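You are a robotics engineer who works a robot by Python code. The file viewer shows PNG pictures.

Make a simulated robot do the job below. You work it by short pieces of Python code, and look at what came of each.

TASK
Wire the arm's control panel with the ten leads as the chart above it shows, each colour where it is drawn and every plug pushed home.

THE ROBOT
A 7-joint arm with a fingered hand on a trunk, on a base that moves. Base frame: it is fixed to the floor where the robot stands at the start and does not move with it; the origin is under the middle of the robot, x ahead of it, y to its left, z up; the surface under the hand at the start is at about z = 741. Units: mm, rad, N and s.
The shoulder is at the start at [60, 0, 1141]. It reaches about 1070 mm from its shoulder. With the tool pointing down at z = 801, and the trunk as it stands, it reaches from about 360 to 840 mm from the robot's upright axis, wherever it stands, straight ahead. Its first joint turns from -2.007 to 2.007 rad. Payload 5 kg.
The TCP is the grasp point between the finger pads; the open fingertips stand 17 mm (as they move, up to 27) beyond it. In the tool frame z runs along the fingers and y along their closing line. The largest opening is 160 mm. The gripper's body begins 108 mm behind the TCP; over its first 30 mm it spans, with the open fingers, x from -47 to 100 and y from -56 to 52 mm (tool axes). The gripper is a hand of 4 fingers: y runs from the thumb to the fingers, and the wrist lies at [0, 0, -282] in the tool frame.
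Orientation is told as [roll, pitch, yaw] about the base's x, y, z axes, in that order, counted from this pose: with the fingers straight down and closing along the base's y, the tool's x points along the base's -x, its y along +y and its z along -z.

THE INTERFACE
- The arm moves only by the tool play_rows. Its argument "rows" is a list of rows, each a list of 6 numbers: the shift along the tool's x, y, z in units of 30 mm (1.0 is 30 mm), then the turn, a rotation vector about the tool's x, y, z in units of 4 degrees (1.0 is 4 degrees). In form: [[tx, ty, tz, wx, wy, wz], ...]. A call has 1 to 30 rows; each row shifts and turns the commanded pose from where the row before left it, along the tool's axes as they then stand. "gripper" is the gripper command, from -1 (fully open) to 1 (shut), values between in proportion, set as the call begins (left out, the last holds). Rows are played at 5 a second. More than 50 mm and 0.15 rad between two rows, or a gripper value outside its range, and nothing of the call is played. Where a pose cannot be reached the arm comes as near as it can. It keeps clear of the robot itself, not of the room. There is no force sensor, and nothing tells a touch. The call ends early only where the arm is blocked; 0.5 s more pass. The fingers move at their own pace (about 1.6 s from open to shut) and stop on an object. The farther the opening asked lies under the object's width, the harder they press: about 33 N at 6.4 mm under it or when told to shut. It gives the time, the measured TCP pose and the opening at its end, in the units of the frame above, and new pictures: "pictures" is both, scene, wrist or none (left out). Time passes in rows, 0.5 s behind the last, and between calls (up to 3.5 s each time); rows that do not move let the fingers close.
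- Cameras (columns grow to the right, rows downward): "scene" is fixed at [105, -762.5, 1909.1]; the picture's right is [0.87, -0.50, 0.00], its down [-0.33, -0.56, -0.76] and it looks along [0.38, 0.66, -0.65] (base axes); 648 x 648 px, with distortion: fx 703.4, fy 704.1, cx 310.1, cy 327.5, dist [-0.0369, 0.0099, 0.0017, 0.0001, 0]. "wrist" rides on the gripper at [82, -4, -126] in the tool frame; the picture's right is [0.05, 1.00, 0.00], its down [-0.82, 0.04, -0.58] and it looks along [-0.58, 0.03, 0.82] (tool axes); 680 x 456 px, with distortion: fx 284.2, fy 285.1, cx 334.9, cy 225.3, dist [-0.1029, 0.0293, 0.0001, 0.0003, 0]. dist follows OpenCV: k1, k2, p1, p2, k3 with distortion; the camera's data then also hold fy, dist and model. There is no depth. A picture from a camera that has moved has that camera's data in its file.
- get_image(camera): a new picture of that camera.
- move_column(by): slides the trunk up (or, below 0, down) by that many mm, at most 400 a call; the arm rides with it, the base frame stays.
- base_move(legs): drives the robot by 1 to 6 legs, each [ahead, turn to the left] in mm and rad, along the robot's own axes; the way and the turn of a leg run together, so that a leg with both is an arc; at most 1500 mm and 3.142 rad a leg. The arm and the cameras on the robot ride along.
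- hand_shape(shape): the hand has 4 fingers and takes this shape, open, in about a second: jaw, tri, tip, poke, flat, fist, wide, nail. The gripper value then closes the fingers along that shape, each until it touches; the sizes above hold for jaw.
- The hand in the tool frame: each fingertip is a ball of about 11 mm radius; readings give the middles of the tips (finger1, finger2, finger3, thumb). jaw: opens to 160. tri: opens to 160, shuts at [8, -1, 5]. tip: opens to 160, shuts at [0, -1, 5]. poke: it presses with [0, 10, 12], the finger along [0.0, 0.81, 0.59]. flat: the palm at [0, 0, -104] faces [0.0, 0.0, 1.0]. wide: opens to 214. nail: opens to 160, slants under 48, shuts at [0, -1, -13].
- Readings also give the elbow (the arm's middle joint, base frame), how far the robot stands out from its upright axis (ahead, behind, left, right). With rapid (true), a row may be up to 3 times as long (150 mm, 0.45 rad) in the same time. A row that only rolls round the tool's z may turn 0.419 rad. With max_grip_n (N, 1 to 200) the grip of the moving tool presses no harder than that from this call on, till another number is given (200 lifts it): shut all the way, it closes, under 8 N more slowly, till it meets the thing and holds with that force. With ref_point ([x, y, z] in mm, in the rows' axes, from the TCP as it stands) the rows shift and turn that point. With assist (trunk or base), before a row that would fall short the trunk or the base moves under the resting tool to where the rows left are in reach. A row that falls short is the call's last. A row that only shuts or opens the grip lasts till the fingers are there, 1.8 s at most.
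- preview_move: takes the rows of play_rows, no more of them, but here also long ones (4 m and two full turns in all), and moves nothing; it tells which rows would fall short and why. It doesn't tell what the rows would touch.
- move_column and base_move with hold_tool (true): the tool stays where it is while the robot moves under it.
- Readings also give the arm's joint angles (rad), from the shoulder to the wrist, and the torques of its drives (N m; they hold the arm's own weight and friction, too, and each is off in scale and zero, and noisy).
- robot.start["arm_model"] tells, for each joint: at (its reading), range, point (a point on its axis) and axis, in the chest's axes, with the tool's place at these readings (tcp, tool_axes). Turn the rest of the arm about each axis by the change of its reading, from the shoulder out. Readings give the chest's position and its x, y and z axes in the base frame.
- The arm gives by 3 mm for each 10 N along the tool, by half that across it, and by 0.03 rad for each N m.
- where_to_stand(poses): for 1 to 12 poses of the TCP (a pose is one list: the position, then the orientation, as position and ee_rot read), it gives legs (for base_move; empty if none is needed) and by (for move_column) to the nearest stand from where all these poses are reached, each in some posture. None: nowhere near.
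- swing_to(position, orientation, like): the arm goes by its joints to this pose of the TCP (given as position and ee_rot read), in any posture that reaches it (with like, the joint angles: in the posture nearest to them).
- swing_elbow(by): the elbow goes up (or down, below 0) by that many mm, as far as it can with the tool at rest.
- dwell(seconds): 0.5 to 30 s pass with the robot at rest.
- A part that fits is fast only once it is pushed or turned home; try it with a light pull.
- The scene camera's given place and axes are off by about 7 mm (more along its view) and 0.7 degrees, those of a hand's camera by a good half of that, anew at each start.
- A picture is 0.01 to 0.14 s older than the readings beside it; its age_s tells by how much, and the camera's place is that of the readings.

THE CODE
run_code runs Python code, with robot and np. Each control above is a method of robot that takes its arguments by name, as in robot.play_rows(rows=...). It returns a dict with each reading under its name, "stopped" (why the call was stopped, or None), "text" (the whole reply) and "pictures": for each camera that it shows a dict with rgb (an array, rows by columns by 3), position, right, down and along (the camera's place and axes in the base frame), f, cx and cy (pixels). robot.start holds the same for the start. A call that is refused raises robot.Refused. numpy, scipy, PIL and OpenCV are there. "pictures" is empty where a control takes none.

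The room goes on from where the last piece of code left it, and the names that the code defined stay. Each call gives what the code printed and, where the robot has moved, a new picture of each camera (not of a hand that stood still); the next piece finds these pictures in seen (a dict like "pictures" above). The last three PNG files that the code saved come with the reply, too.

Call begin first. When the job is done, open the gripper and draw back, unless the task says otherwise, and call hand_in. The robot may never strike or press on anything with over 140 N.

Request:
begin()

```text
The code runs in /workdir/runs/start0.
clock: 0.0
position: [279.3, 368.4, 1305.3]
ee_rot: [0.001, -0.001, 0.0]
opening: 160.2
shape: jaw
fingertips: [[30.3, 90.2, 7.1], [0.5, 90.2, 7.3], [-30.4, 89.6, 7.9], [0.2, -92.0, 3.6]]
joint angles: [-1.075, -0.007, -0.042, 1.531, -0.651, 1.979, -1.187]
joint torques: [-1.4, -10.23, 0.87, -10.68, -0.08, -0.15, -0.02]
elbow: [81.1, 31.0, 1526.0]
trunk travel left (down, up): [-750.0, 240.0]
robot x, y, heading: [-0.5, 1.3, -0.002]
stands out: [341.0, 302.0, 470.0, 345.0]
chest position: [0.7, -0.2, 1140.8]
chest axes: [[1.0, 0.0, 0.0], [0.0, 1.0, -0.0002], [0.0, 0.0002, 1.0]]
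at 0 s; pictures: scene, wrist
```

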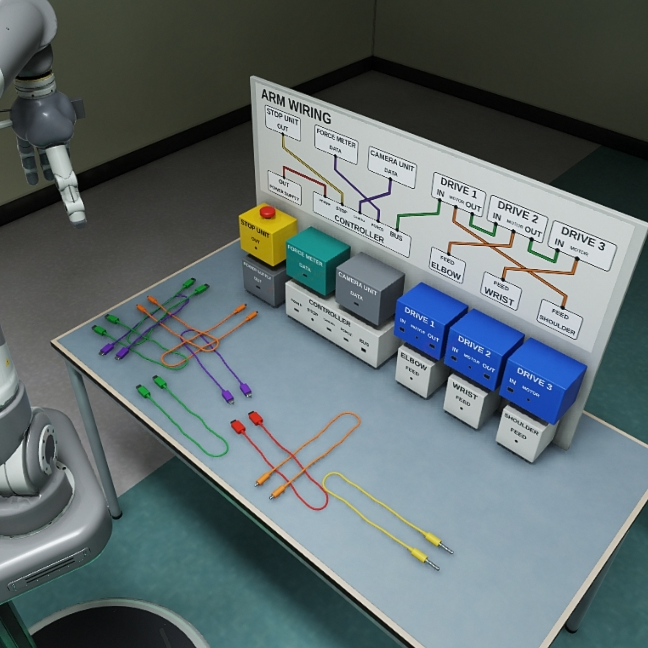

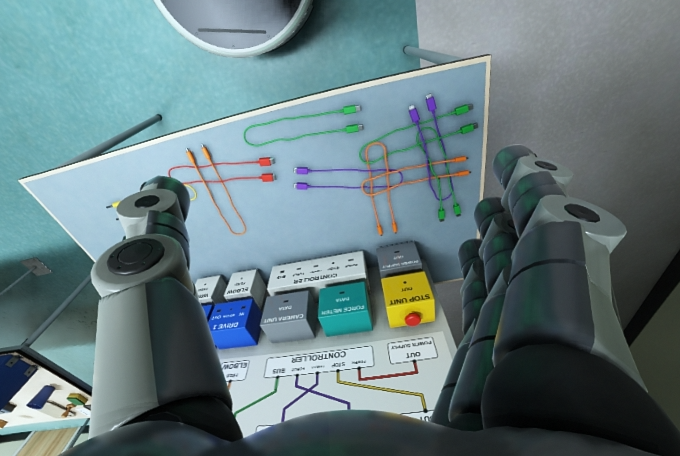

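```python
import numpy as np, cv2, json
from PIL import Image
s=robot.start
for k,v in s.items():
    if k!='pictures': print(k, v)
for c,p in s['pictures'].items():
    print(c,{k:v for k,v in p.items() if k!='rgb'})
im=Image.fromarray(s['pictures']['scene']['rgb'])
im.crop((230,60,648,480)).resize((1254,1260),Image.LANCZOS).save('a.png')
im.crop((60,250,480,600)).resize((1260,1050),Image.LANCZOS).save('b.png')
im=Image.fromarray(s['pictures']['wrist']['rgb'])
im.rotate(180).resize((1360,912),Image.LANCZOS).save('c.png')
```

```text
stopped None
text clock: 0.0
position: [279.3, 368.4, 1305.3]
ee_rot: [0.001, -0.001, 0.0]
opening: 160.2
shape: jaw
fingertips: [[30.3, 90.2, 7.1], [0.5, 90.2, 7.3], [-30.4, 89.6, 7.9], [0.2, -92.0, 3.6]]
joint angles: [-1.075, -0.007, -0.042, 1.531, -0.651, 1.979, -1.187]
joint torques: [-1.4, -10.23, 0.87, -10.68, -0.08, -0.15, -0.02]
elbow: [81.1, 31.0, 1526.0]
trunk travel left (down, up): [-750.0, 240.0]
robot x, y, heading: [-0.5, 1.3, -0.002]
stands out: [341.0, 302.0, 470.0, 345.0]
chest position: [0.7, -0.2, 1140.8]
chest axes: [[1.0, 0.0, 0.0], [0.0, 1.0, -0.0002], [0.0, 0.0002, 1.0]]
clock 0.0
position [279.3, 368.4, 1305.3]
ee_rot [0.001, -0.001, 0.0]
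opening 160.2
shape jaw
fingertips [[30.3, 90.2, 7.1], [0.5, 90.2, 7.3], [-30.4, 89.6, 7.9], [0.2, -92.0, 3.6]]
joint angles [-1.075, -0.007, -0.042, 1.531, -0.651, 1.979, -1.187]
joint torques [-1.4, -10.23, 0.87, -10.68, -0.08, -0.15, -0.02]
elbow [81.1, 31.0, 1526.0]
trunk travel left (down, up) [-750.0, 240.0]
robot x, y, heading [-0.5, 1.3, -0.002]
stands out [341.0, 302.0, 470.0, 345.0]
chest position [0.7, -0.2, 1140.8]
chest axes [[1.0, 0.0, 0.0], [0.0, 1.0, -0.0002], [0.0, 0.0002, 1.0]]
arm_model {'at': [-1.07582, -0.00716, -0.04136, 1.5303, -0.65118, 1.97938, -1.18717], 'range': [[-1.95477, 1.95477], [-0.31416, 2.70526], [-2.56563, 2.56563], [0.03491, 2.56563], [-2.86234, 2.86234], [-2.86234, 2.86234], [-3.00197, 3.00197]], 'point': [[60.0, -0.2, -99.9], [60.0, -0.2, 0.1], [59.6, -0.9, 116.1], [78.9, 31.3, 387.2], [142.1, 137.7, 432.7], [278.5, 367.2, 445.5], [278.5, 367.2, 375.5]], 'axis': [[0.0, 0.0002, -1.0], [-0.88, 0.475, 0.0001], [-0.0034, -0.0065, 1.0], [-0.8596, 0.5109, 0.0004], [0.5103, 0.8586, 0.0478], [-0.3242, 0.803, -0.5], [0.0, 0.0002, -1.0]], 'slides': [False, False, False, False, False, False, False], 'tcp': [278.5, 367.3, 163.8], 'tool_axes': [[-1.0, 0.0, 0.0], [0.0, 1.0, 0.0002], [0.0, 0.0002, -1.0]]}
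scene {'position': array([ 105. , -762.5, 1909.1]), 'right': array([ 0.8665, -0.4992,  0.    ]), 'down': array([-0.3252, -0.5645, -0.7587]), 'along': array([ 0.3787,  0.6574, -0.6515]), 'f': 703.4, 'cx': 310.1, 'cy': 327.5, 'fy': 704.1, 'dist': array([-0.0369,  0.0099,  0.0017,  0.0001,  0.    ]), 'model': 'radial', 'age_s': 0.07}
wrist {'position': array([ 195.9,  363.3, 1428.8]), 'right': array([-5.110e-02,  9.987e-01, -7.000e-04]), 'down': array([0.8154, 0.0422, 0.5774]), 'along': array([ 0.5767,  0.0288, -0.8165]), 'f': 284.2, 'cx': 334.9, 'cy': 225.3, 'fy': 285.1, 'dist': array([-1.029e-01,  2.930e-02,  1.000e-04,  3.000e-04,  0.000e+00]), 'model': 'radial', 'age_s': 0.039}
at 0 s; pictures: a.png, b.png, c.png
```

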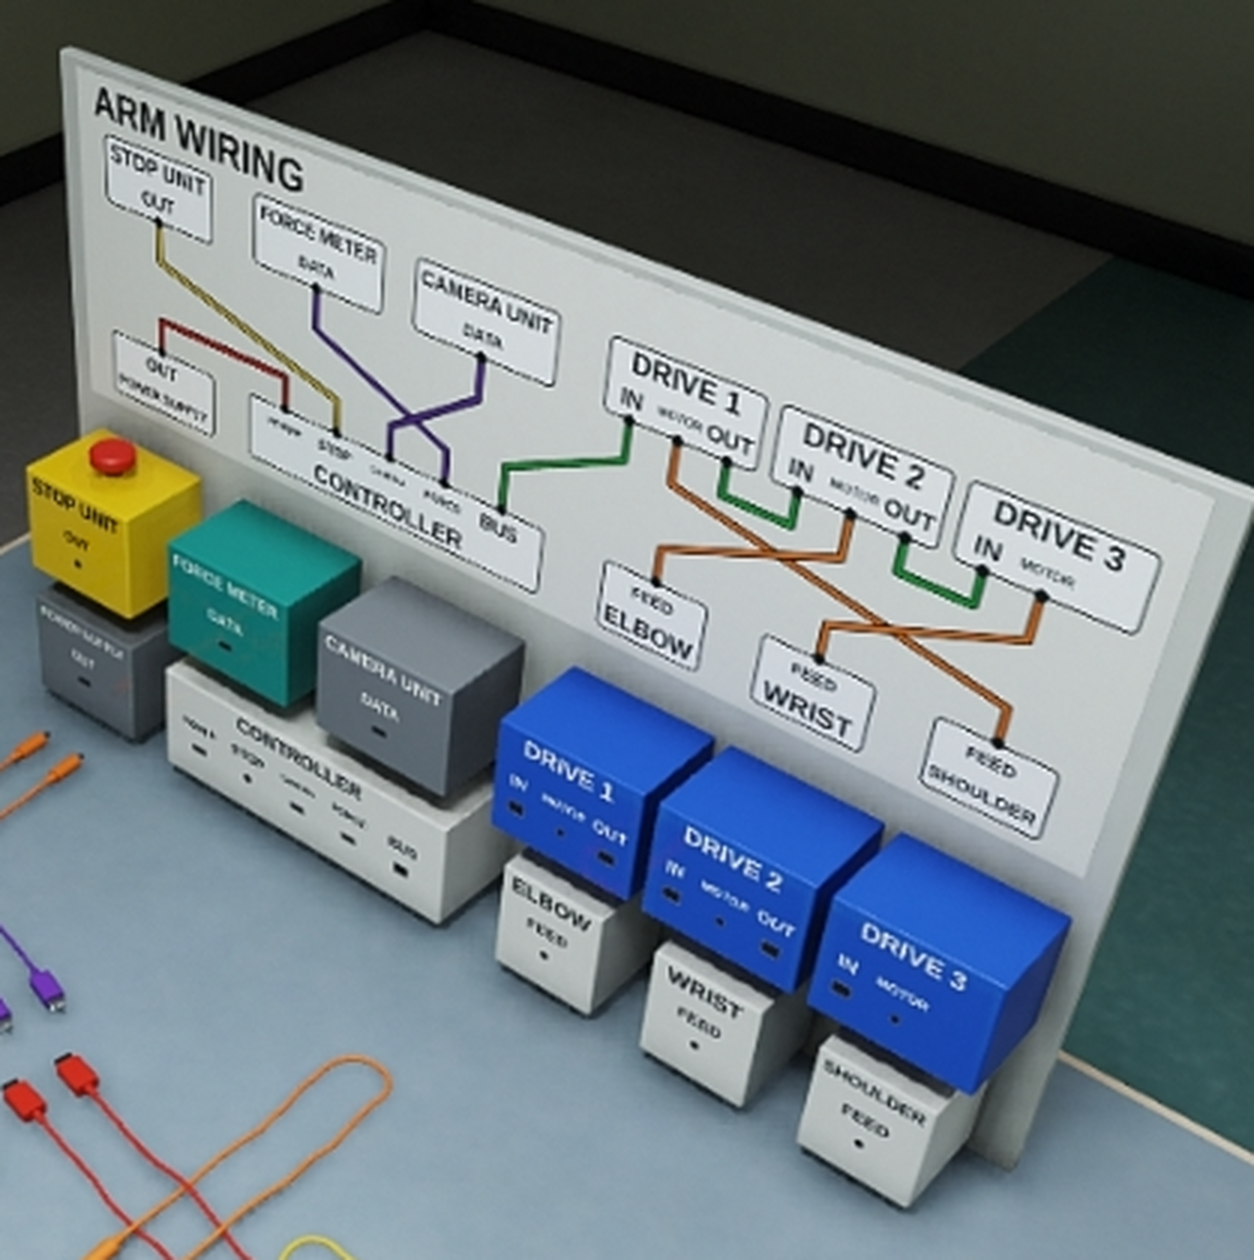

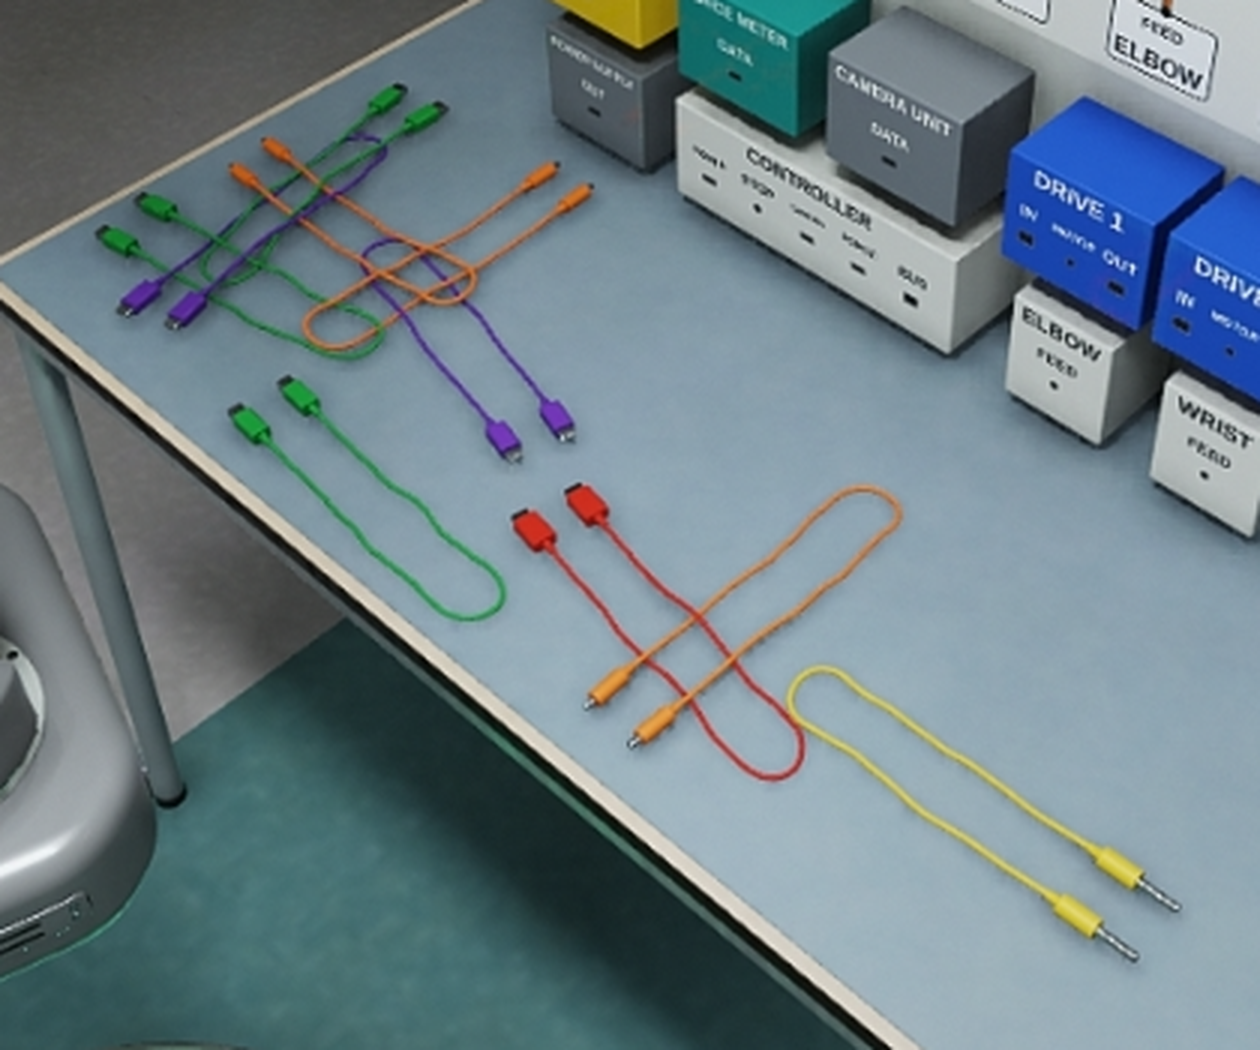

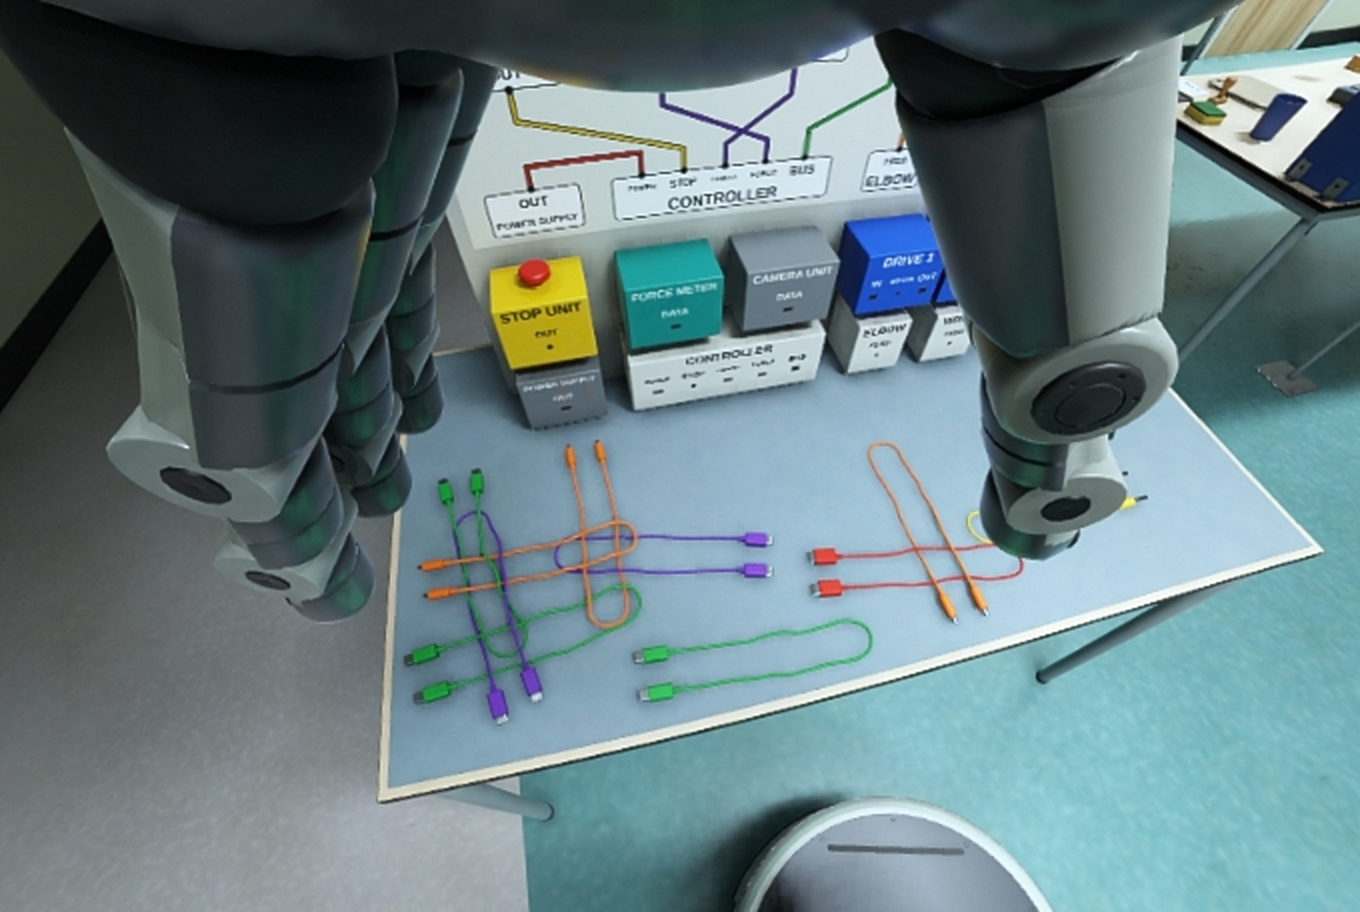

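```python
from scipy.spatial.transform import Rotation as Rot
np.set_printoptions(precision=2, suppress=True, linewidth=160)
def KD(p):
    return np.array([[p['f'],0,p['cx']],[0,p['fy'],p['cy']],[0,0,1.]]), np.array(p['dist'],float)
def camR(p): return np.array([p['right'],p['down'],p['along']],float).T
def ray(p,uv):
    K,D=KD(p)
    x=cv2.undistortPointsIter(np.array(uv,float).reshape(-1,1,2),K,D,None,None,(3,100,1e-9)).reshape(-1,2)
    d=np.c_[x,np.ones(len(x))]@camR(p).T
    return d/np.linalg.norm(d,axis=1,keepdims=True)
def onz(p,uv,z):
    d=ray(p,uv); o=np.array(p['position'])
    return o+d*((z-o[2])/d[:,2])[:,None]
def proj(p,X):
    K,D=KD(p)
    Xc=(np.array(X,float).reshape(-1,3)-p['position'])@camR(p)
    return cv2.projectPoints(Xc,np.zeros(3),np.zeros(3),K,D)[0].reshape(-1,2)
def tri(obs):
    A=np.zeros((3,3));b=np.zeros(3)
    for p,uv in obs:
        d=ray(p,uv)[0];M=np.eye(3)-np.outer(d,d);A+=M;b+=M@p['position']
    X=np.linalg.solve(A,b)
    return X,[np.round(proj(p,X)[0]-uv,1) for p,uv in obs]
S0=s['pictures']['scene'];W0=s['pictures']['wrist']
def wr(u,v): return (679.5-u/2, 455.5-v/2)
def sa(u,v): return (230+u/3-.5,60+v/3-.5)
def sb(u,v): return (60+u/3-.5,250+v/3-.5)
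print('table', onz(S0,[(51,342),(240,240),(418,647),(647,448)],741), onz(W0,[wr(380,800),wr(1320,551),wr(402,440)],741))
for n,a,b in [('stop',sa(78,564),wr(550,347)),('ps',sa(84,682),wr(566,408)),('force',sa(224,647),wr(676,326)),('cam',sa(378,732),wr(786,310)),('cpow',sa(199,750),wr(658,392)),('bus',sa(401,869),wr(795,368)),('d1in',sa(516,808),wr(873,297)),('elbow',sa(544,956),wr(876,355)),('red1',sb(587,503),wr(822,556)),('gr',sb(250,425),wr(656,692)),('pu',sb(141,296),wr(498,702))]:
    print(n,*tri([(S0,a),(W0,b)]))
```

```text
table [[ 194.82  692.13  741.  ]
 [ 802.67  867.85  741.  ]
 [ 531.24 -384.63  741.  ]
 [1212.03 -285.85  741.  ]] [[ 213.73  700.36  741.  ]
 [ 568.57 -534.46  741.  ]
 [ 697.36  837.    741.  ]]
stop [715.14 565.99 924.71] [array([ 0.5, -1.2]), array([-0.4, -1.2])]
ps [715.56 566.47 802.91] [array([ 0.9, -1.5]), array([-0.4, -1.6])]
force [764.91 408.58 921.69] [array([ 0.5, -1.2]), array([-0.3, -1.2])]
cam [813.85 261.25 916.78] [array([ 0.3, -0.6]), array([-0.1, -0.6])]
cpow [756.72 436.94 800.29] [array([ 0.6, -1.1]), array([-0.3, -1.1])]
bus [821.81 230.86 797.86] [array([ 0.4, -0.6]), array([-0.1, -0.6])]
d1in [850.89 136.04 917.9 ] [array([ 0.1, -0.3]), array([-0.1, -0.3])]
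elbow [862.41  98.19 795.47] [array([ 0.2, -0.4]), array([-0.1, -0.3])]
red1 [525.72 205.   752.07] [array([ 1.2, -1.1]), array([-0.2, -1.4])]
gr [341.92 408.62 747.85] [array([ 2.5, -1.5]), array([ 0.1, -3. ])]
pu [315.53 587.81 753.18] [array([ 3.2, -1.7]), array([ 0.5, -4. ])]
at 0 s; pictures: none, as the robot has not moved
```

```python
def draw(p,curves,scale=2,cols=None):
    im=cv2.resize(np.ascontiguousarray(p['rgb']),None,fx=scale,fy=scale,interpolation=cv2.INTER_CUBIC)
    for i,c in enumerate(curves):
        q=(proj(p,c)+.5)*scale-.5
        col=(cols[i] if cols else [(255,0,0),(255,255,0),(0,255,255),(255,0,255)][i%4])
        cv2.polylines(im,[np.round(q*16).astype(np.int32)],False,col,1,cv2.LINE_AA,4)
    return im
t=np.linspace(0,2*np.pi,100)
cs=[np.c_[300*np.cos(t),300*np.sin(t),0*t+z] for z in (0,300)]
Image.fromarray(draw(S0,cs)).save('a.png');Image.fromarray(draw(W0,cs)).save('b.png')
print(onz(S0,[(116,517),(571,630)],0), onz(W0,[wr(548,815),wr(1042,680)],0))
print(onz(S0,[(120,600),(200,640),(40,620)],300))
```

```text
[[ 217.98  671.56    0.  ]
 [1200.18 -322.39    0.  ]] [[ 235.84  675.59    0.  ]
 [ 575.54 -509.73    0.  ]]
[[132.86 212.23 300.  ]
 [262.77  24.33 300.  ]
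 [-50.24 257.58 300.  ]]
at 0 s; pictures: a.png, b.png
```

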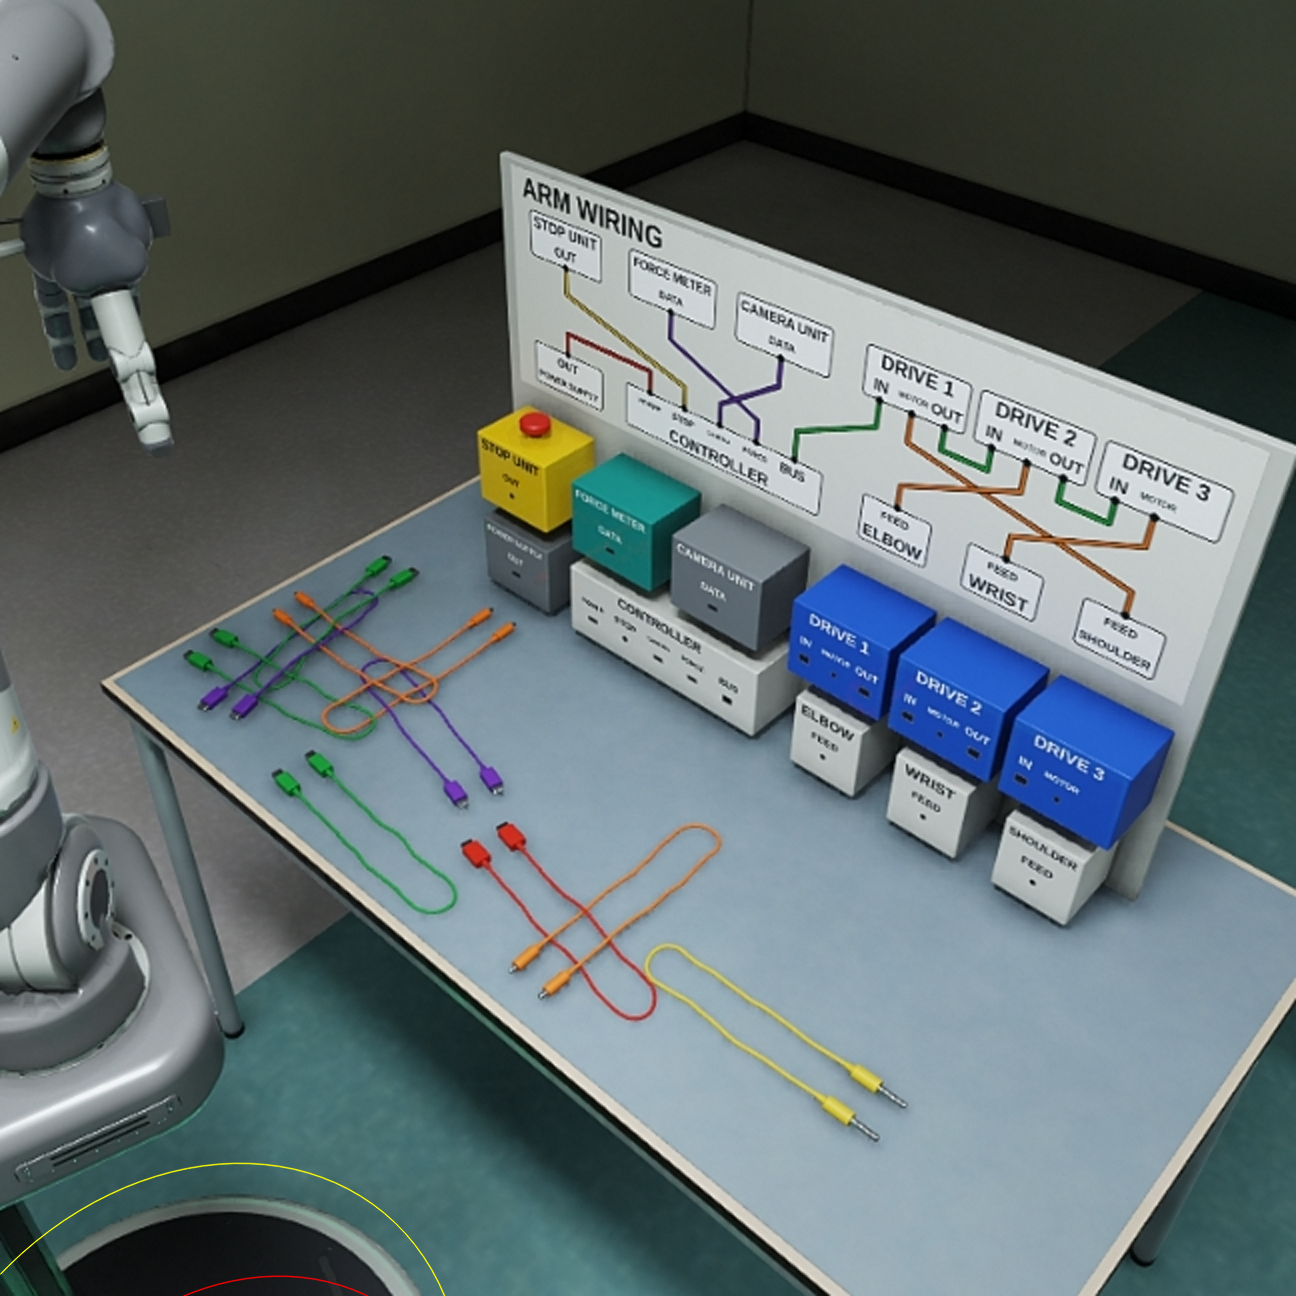

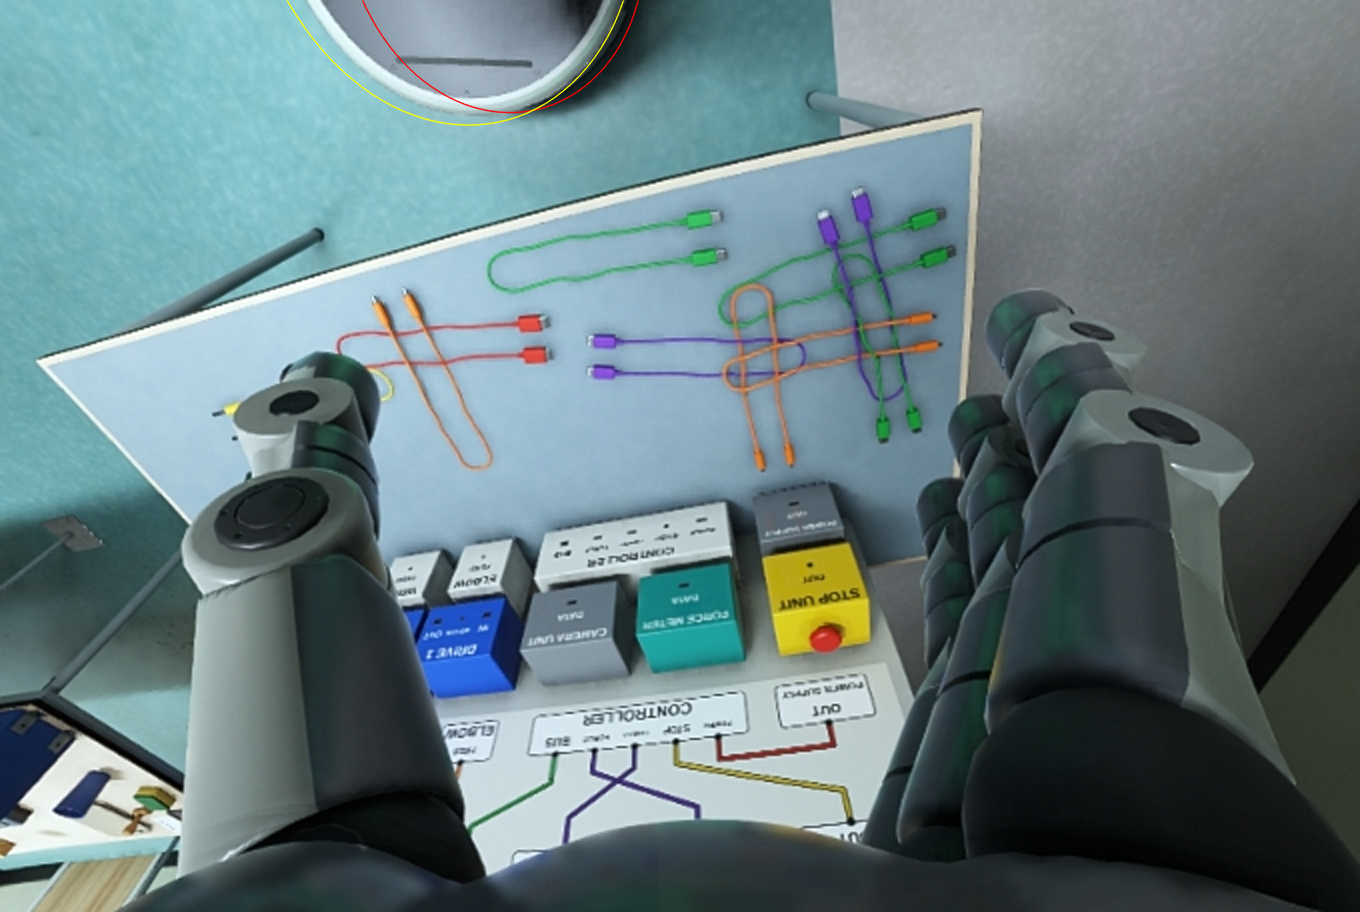

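```python
TH=0.306
RT=Rot.from_euler('z',TH).as_matrix()   # table frame -> base frame
R0=np.diag([-1.,1,-1])
def Rz(a): return Rot.from_euler('z',a,degrees=True).as_matrix()
def Ry(a): return Rot.from_euler('y',a,degrees=True).as_matrix()
def Rx(a): return Rot.from_euler('x',a,degrees=True).as_matrix()
def ori(yaw=0,tilt=0,roll=0): return Rz(yaw)@Rx(roll)@Ry(-tilt)@R0
def pose_of(r):
    return RT.T@np.array(r['position'],float), RT.T@Rot.from_euler('xyz',r['ee_rot']).as_matrix()@R0
def toT(p):
    q=dict(p)
    for k in ('position','right','down','along'): q[k]=RT.T@np.array(p[k],float)
    return q
last=s
def rep(r=None):
    r=r or last
    p,R=pose_of(r)
    e=Rot.from_matrix(R@R0.T).as_euler('yxz',degrees=True)
    print('t=%.0f'%r['clock'],'p',p,'yaw %.1f tilt %.1f roll %.1f'%(e[2],-e[0],e[1]),'open',r['opening'],'stop',r['stopped'],'q',r['joint angles'])
last=robot.base_move(legs=[[0,TH]]); rep(); print(last['text'])
ims=[]
for sh,g in [('nail',0.5),('nail',0.75),('tip',0.75),('tri',0.75),('jaw',0.75)]:
    if last['shape']!=sh: last=robot.hand_shape(shape=sh)
    last=robot.play_rows(rows=[[0]*6]*6,gripper=g,pictures='both')
    print(sh,g,last['opening'],last['fingertips'],last['position'],last['ee_rot'])
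    ims.append(last['pictures'])
Image.fromarray(np.vstack([np.hstack([i['wrist']['rgb'][::-1,::-1] for i in ims[k:k+2]]) for k in (1,3)])).save('a.png')
```

```text
t=1 p [ 279.54  365.99 1304.4 ] yaw -0.2 tilt -0.0 roll -0.1 open 160.2 stop None q [-1.075, -0.007, -0.04, 1.532, -0.651, 1.977, -1.187]
clock: 1.4
position: [156.3, 433.2, 1304.4]
ee_rot: [-0.001, 0.0, 0.303]
opening: 160.2
shape: jaw
fingertips: [[29.5, 89.9, 6.5], [-0.7, 89.9, 5.6], [-29.5, 89.9, 5.6], [0.2, -92.0, 3.6]]
joint angles: [-1.075, -0.007, -0.04, 1.532, -0.651, 1.977, -1.187]
joint torques: [-1.4, -10.29, 0.88, -10.51, -0.01, -0.18, -0.08]
elbow: [68.4, 55.6, 1528.4]
trunk travel left (down, up): [-750.0, 240.0]
robot x, y, heading: [-2.9, 1.6, 0.304]
stands out: [342.0, 302.0, 470.0, 345.0]
chest position: [1.0, -0.3, 1140.8]
chest axes: [[0.9548, 0.2972, -0.0002], [-0.2972, 0.9548, 0.0], [0.0002, 0.0, 1.0]]
nail 0.5 40.1 [[30.9, 117.3, -8.1], [-0.1, 29.9, -11.9], [-30.2, 124.8, -15.6], [-0.3, -33.4, -13.9]] [156.4, 433.2, 1304.3] [-0.003, 0.0, 0.3]
nail 0.75 19.8 [[30.2, 123.1, -13.3], [-0.3, 20.0, -11.8], [-30.6, 124.1, -15.0], [0.6, -22.9, -13.2]] [156.4, 433.2, 1304.3] [-0.003, 0.0, 0.3]
tip 0.75 21.3 [[29.8, 124.0, -15.0], [0.2, 20.4, 6.9], [-29.9, 124.4, -14.6], [-0.4, -22.6, 4.2]] [156.4, 433.2, 1304.3] [-0.003, 0.0, 0.3]
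tri 0.75 21.0 [[29.6, 19.1, 6.0], [0.1, 20.2, 5.4], [-29.9, 124.4, -14.6], [-0.3, -21.9, 3.8]] [156.4, 433.2, 1304.3] [-0.003, 0.0, 0.3]
jaw 0.75 20.5 [[29.6, 20.6, 5.6], [-0.3, 20.6, 6.1], [-29.6, 20.0, 6.0], [0.0, -21.8, 3.7]] [156.5, 433.2, 1304.3] [-0.003, 0.0, 0.3]
at 23 s; pictures: scene, wrist, a.png
```

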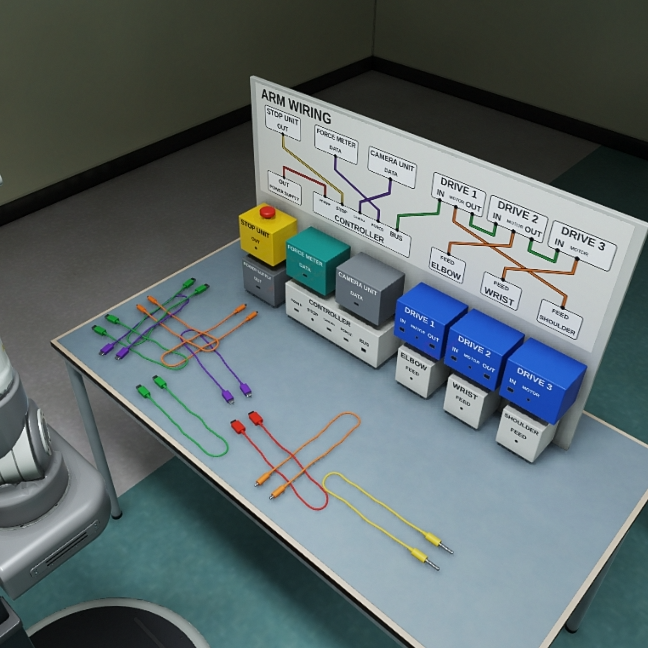

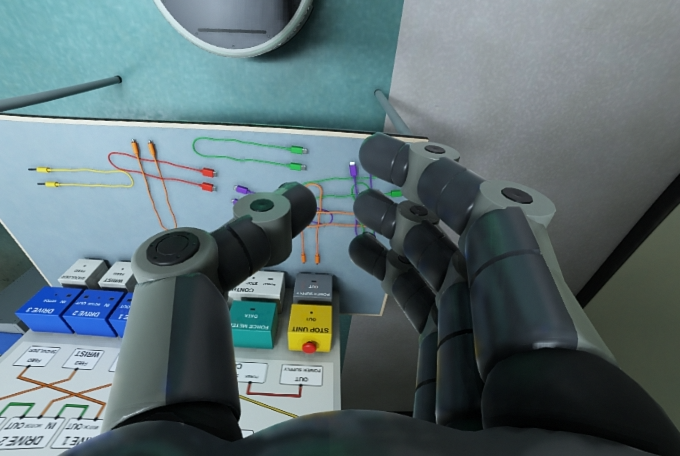

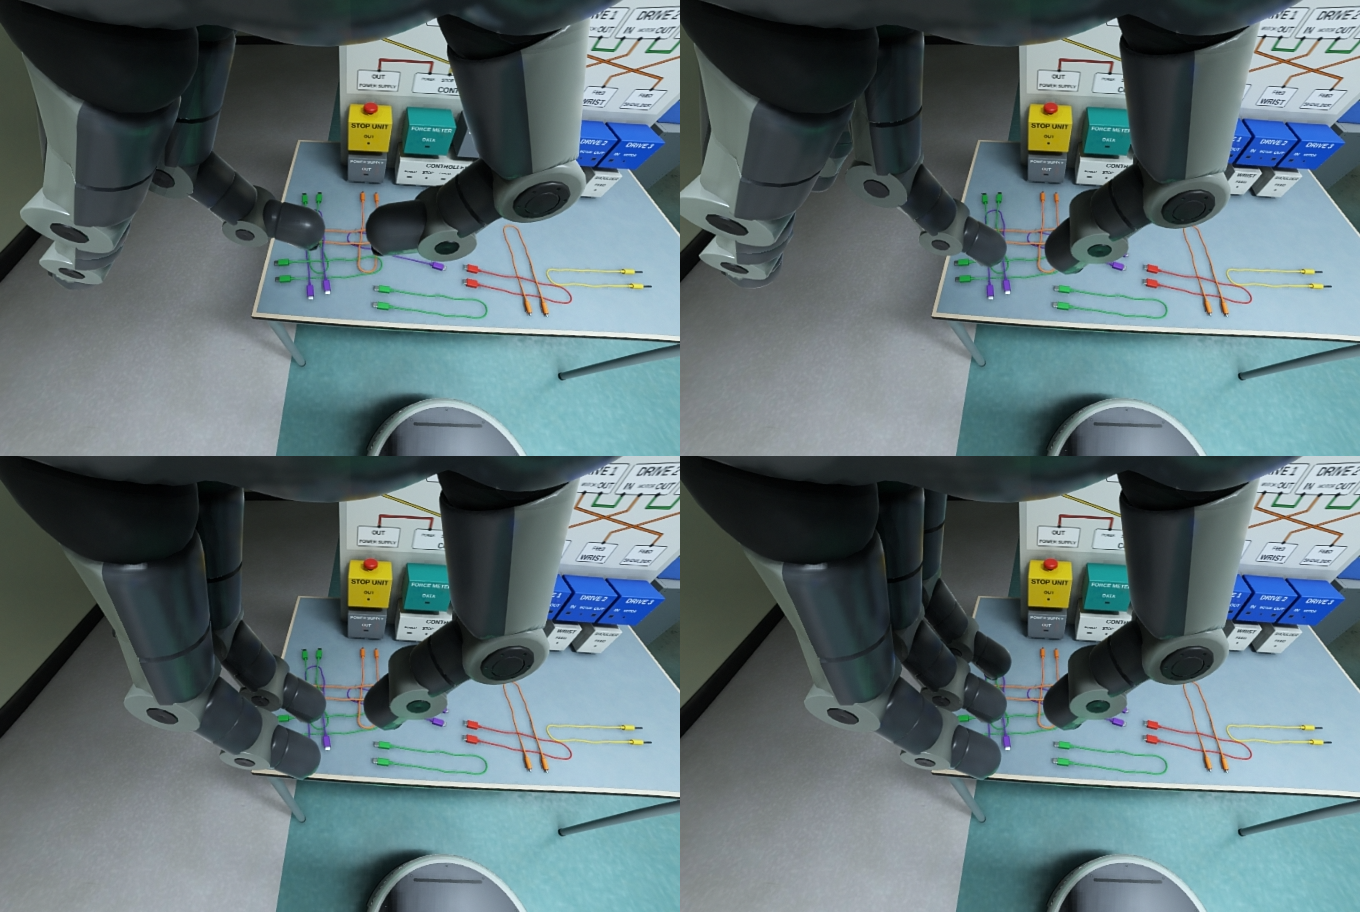

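```python
def mkrows(p0,Ra,p1,Rb,step=30.,rstep=6.,nmin=1,ref=np.zeros(3)):
    # straight line of tool point ref, slerp
    a=p0+Ra@ref;b=p1+Rb@ref
    rv=Rot.from_matrix(Ra.T@Rb).as_rotvec()
    n=max(nmin,int(np.ceil(np.linalg.norm(p1-p0)/step)),int(np.ceil(np.degrees(np.linalg.norm(rv))/rstep)))
    rows=[];pp=p0;Rp=Ra
    for i in range(1,n+1):
        Rn=Ra@Rot.from_rotvec(rv*i/n).as_matrix(); pn=a+(b-a)*i/n-Rn@ref
        rows.append(list(Rp.T@(pn-pp)/30)+list(np.degrees(rv/n)/4))
        pp,Rp=pn,Rn
    return [[float(x) for x in r] for r in rows]
def play(rows,pics=None,**kw):
    global last
    for k in range(0,len(rows),30):
        a=dict(kw)
        if pics and k+30>=len(rows): a['pictures']=pics
        last=robot.play_rows(rows=rows[k:k+30],**a)
        if last['stopped']: print('STOPPED',last['stopped']); break
    return last
def goto(p,R=None,step=30.,rstep=6.,pics=None,**kw):
    p0,Ra=pose_of(last)
    if R is None: R=Ra
    return play(mkrows(p0,Ra,np.array(p,float),R,step,rstep),pics,**kw)
def prev(p,R):
    p0,Ra=pose_of(last)
    r=robot.preview_move(rows=mkrows(p0,Ra,np.array(p,float),R,100,15)); print(r['text'])
VIEWS=[]
def keep(name,r=None):
    r=r or last
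    p,R=pose_of(r)
    d=dict(name=name,p=p,R=R,**{k:toT(v) for k,v in r['pictures'].items()})
    VIEWS.append(d); return d
def up(img,s=2,rot=False):
    if rot: img=img[::-1,::-1]
    return cv2.resize(np.ascontiguousarray(img),None,fx=s,fy=s,interpolation=cv2.INTER_CUBIC)
def save(n,img): Image.fromarray(img).save(n+'.png')
last=robot.play_rows(rows=[[0]*6]*3,gripper=-1)
prev([620,200,1000],ori(0,30))
goto([620,200,1000],ori(0,30),pics='both'); rep(); keep('s0'); print(last['text'])
```

```text
every row is in reach
fingertips at the last pose, as now bent (base frame): [[482.0, 459.0, 980.0], [507.0, 467.0, 995.0], [531.0, 475.0, 1010.0], [561.0, 291.0, 996.0]]
t=29 p [622.16 201.02 998.9 ] yaw -0.0 tilt 30.0 roll 0.2 open 158.7 stop None q [-0.735, 0.34, -0.325, 2.035, -0.44, 0.372, -0.913]
clock: 28.8
position: [532.7, 379.1, 998.9]
ee_rot: [0.005, -0.524, 0.303]
opening: 158.7
shape: jaw
fingertips: [[30.1, 90.2, 5.6], [-0.7, 90.7, 6.3], [-29.9, 90.9, 5.5], [0.0, -92.9, 4.3]]
joint angles: [-0.735, 0.34, -0.325, 2.035, -0.44, 0.372, -0.913]
joint torques: [-1.28, -14.97, -1.25, -9.13, -0.22, -0.74, 0.01]
elbow: [151.8, 156.0, 1489.7]
joints allow a turn about the tool's z of: [5.411, -2.443]
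trunk travel left (down, up): [-750.0, 240.0]
robot x, y, heading: [-2.9, 1.6, 0.302]
stands out: [665.0, 302.0, 345.0, 345.0]
chest position: [0.8, -0.0, 1141.0]
chest axes: [[0.9552, 0.2961, -0.0002], [-0.2961, 0.9552, -0.0003], [0.0001, 0.0003, 1.0]]
at 29 s; pictures: scene, wrist
```

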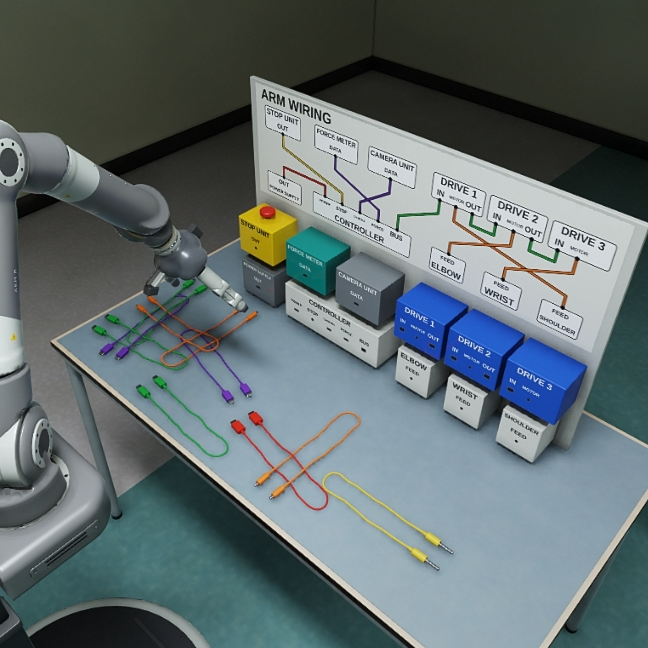

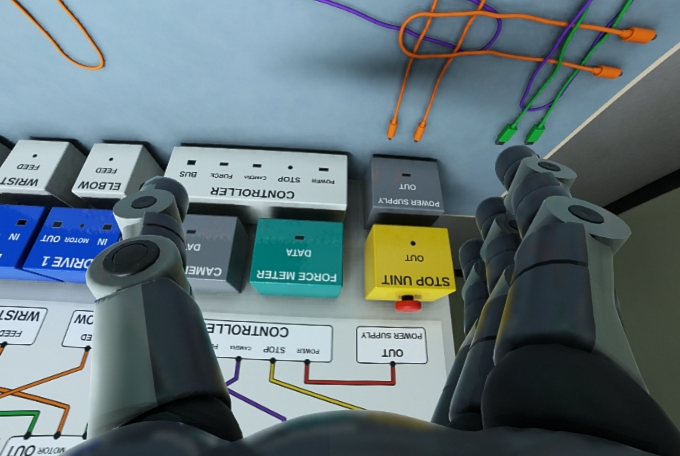

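```python
last=robot.move_column(by=-200,hold_tool=True); rep(); print(last['elbow'],last['stands out'])
for nm,p in [('a',[760,200,900]),('b',[770,320,800]),('c',[770,150,800])]:
    goto(p,ori(0,30),pics='both'); rep(); keep(nm)
save('a',up(VIEWS[-3]['wrist']['rgb'],2,True));save('b',up(VIEWS[-2]['wrist']['rgb'],2,True));save('c',up(VIEWS[-1]['wrist']['rgb'],2,True))
```

```text
t=32 p [ 621.5   202.27 1000.4 ] yaw -0.0 tilt 30.0 roll 0.2 open 158.7 stop None q [-0.728, 0.106, -0.297, 1.766, -0.496, 0.941, -1.257]
[105.7, 77.8, 1321.2] [664.0, 302.0, 345.0, 345.0]
t=34 p [759.39 200.87 899.5 ] yaw -0.0 tilt 30.0 roll 0.2 open 158.7 stop None q [-0.524, 0.501, -0.244, 1.487, -0.274, 0.78, -1.395]
t=36 p [768.83 318.38 800.3 ] yaw 0.1 tilt 29.9 roll -0.3 open 158.7 stop None q [-0.705, 0.757, -0.298, 1.34, -0.274, 0.709, -1.169]
t=37 p [770.36 150.63 797.7 ] yaw 0.2 tilt 29.9 roll -0.1 open 158.8 stop None q [-0.394, 0.597, -0.178, 1.606, -0.202, 0.511, -1.381]
at 37 s; pictures: scene, wrist, a.png, b.png, c.png
```

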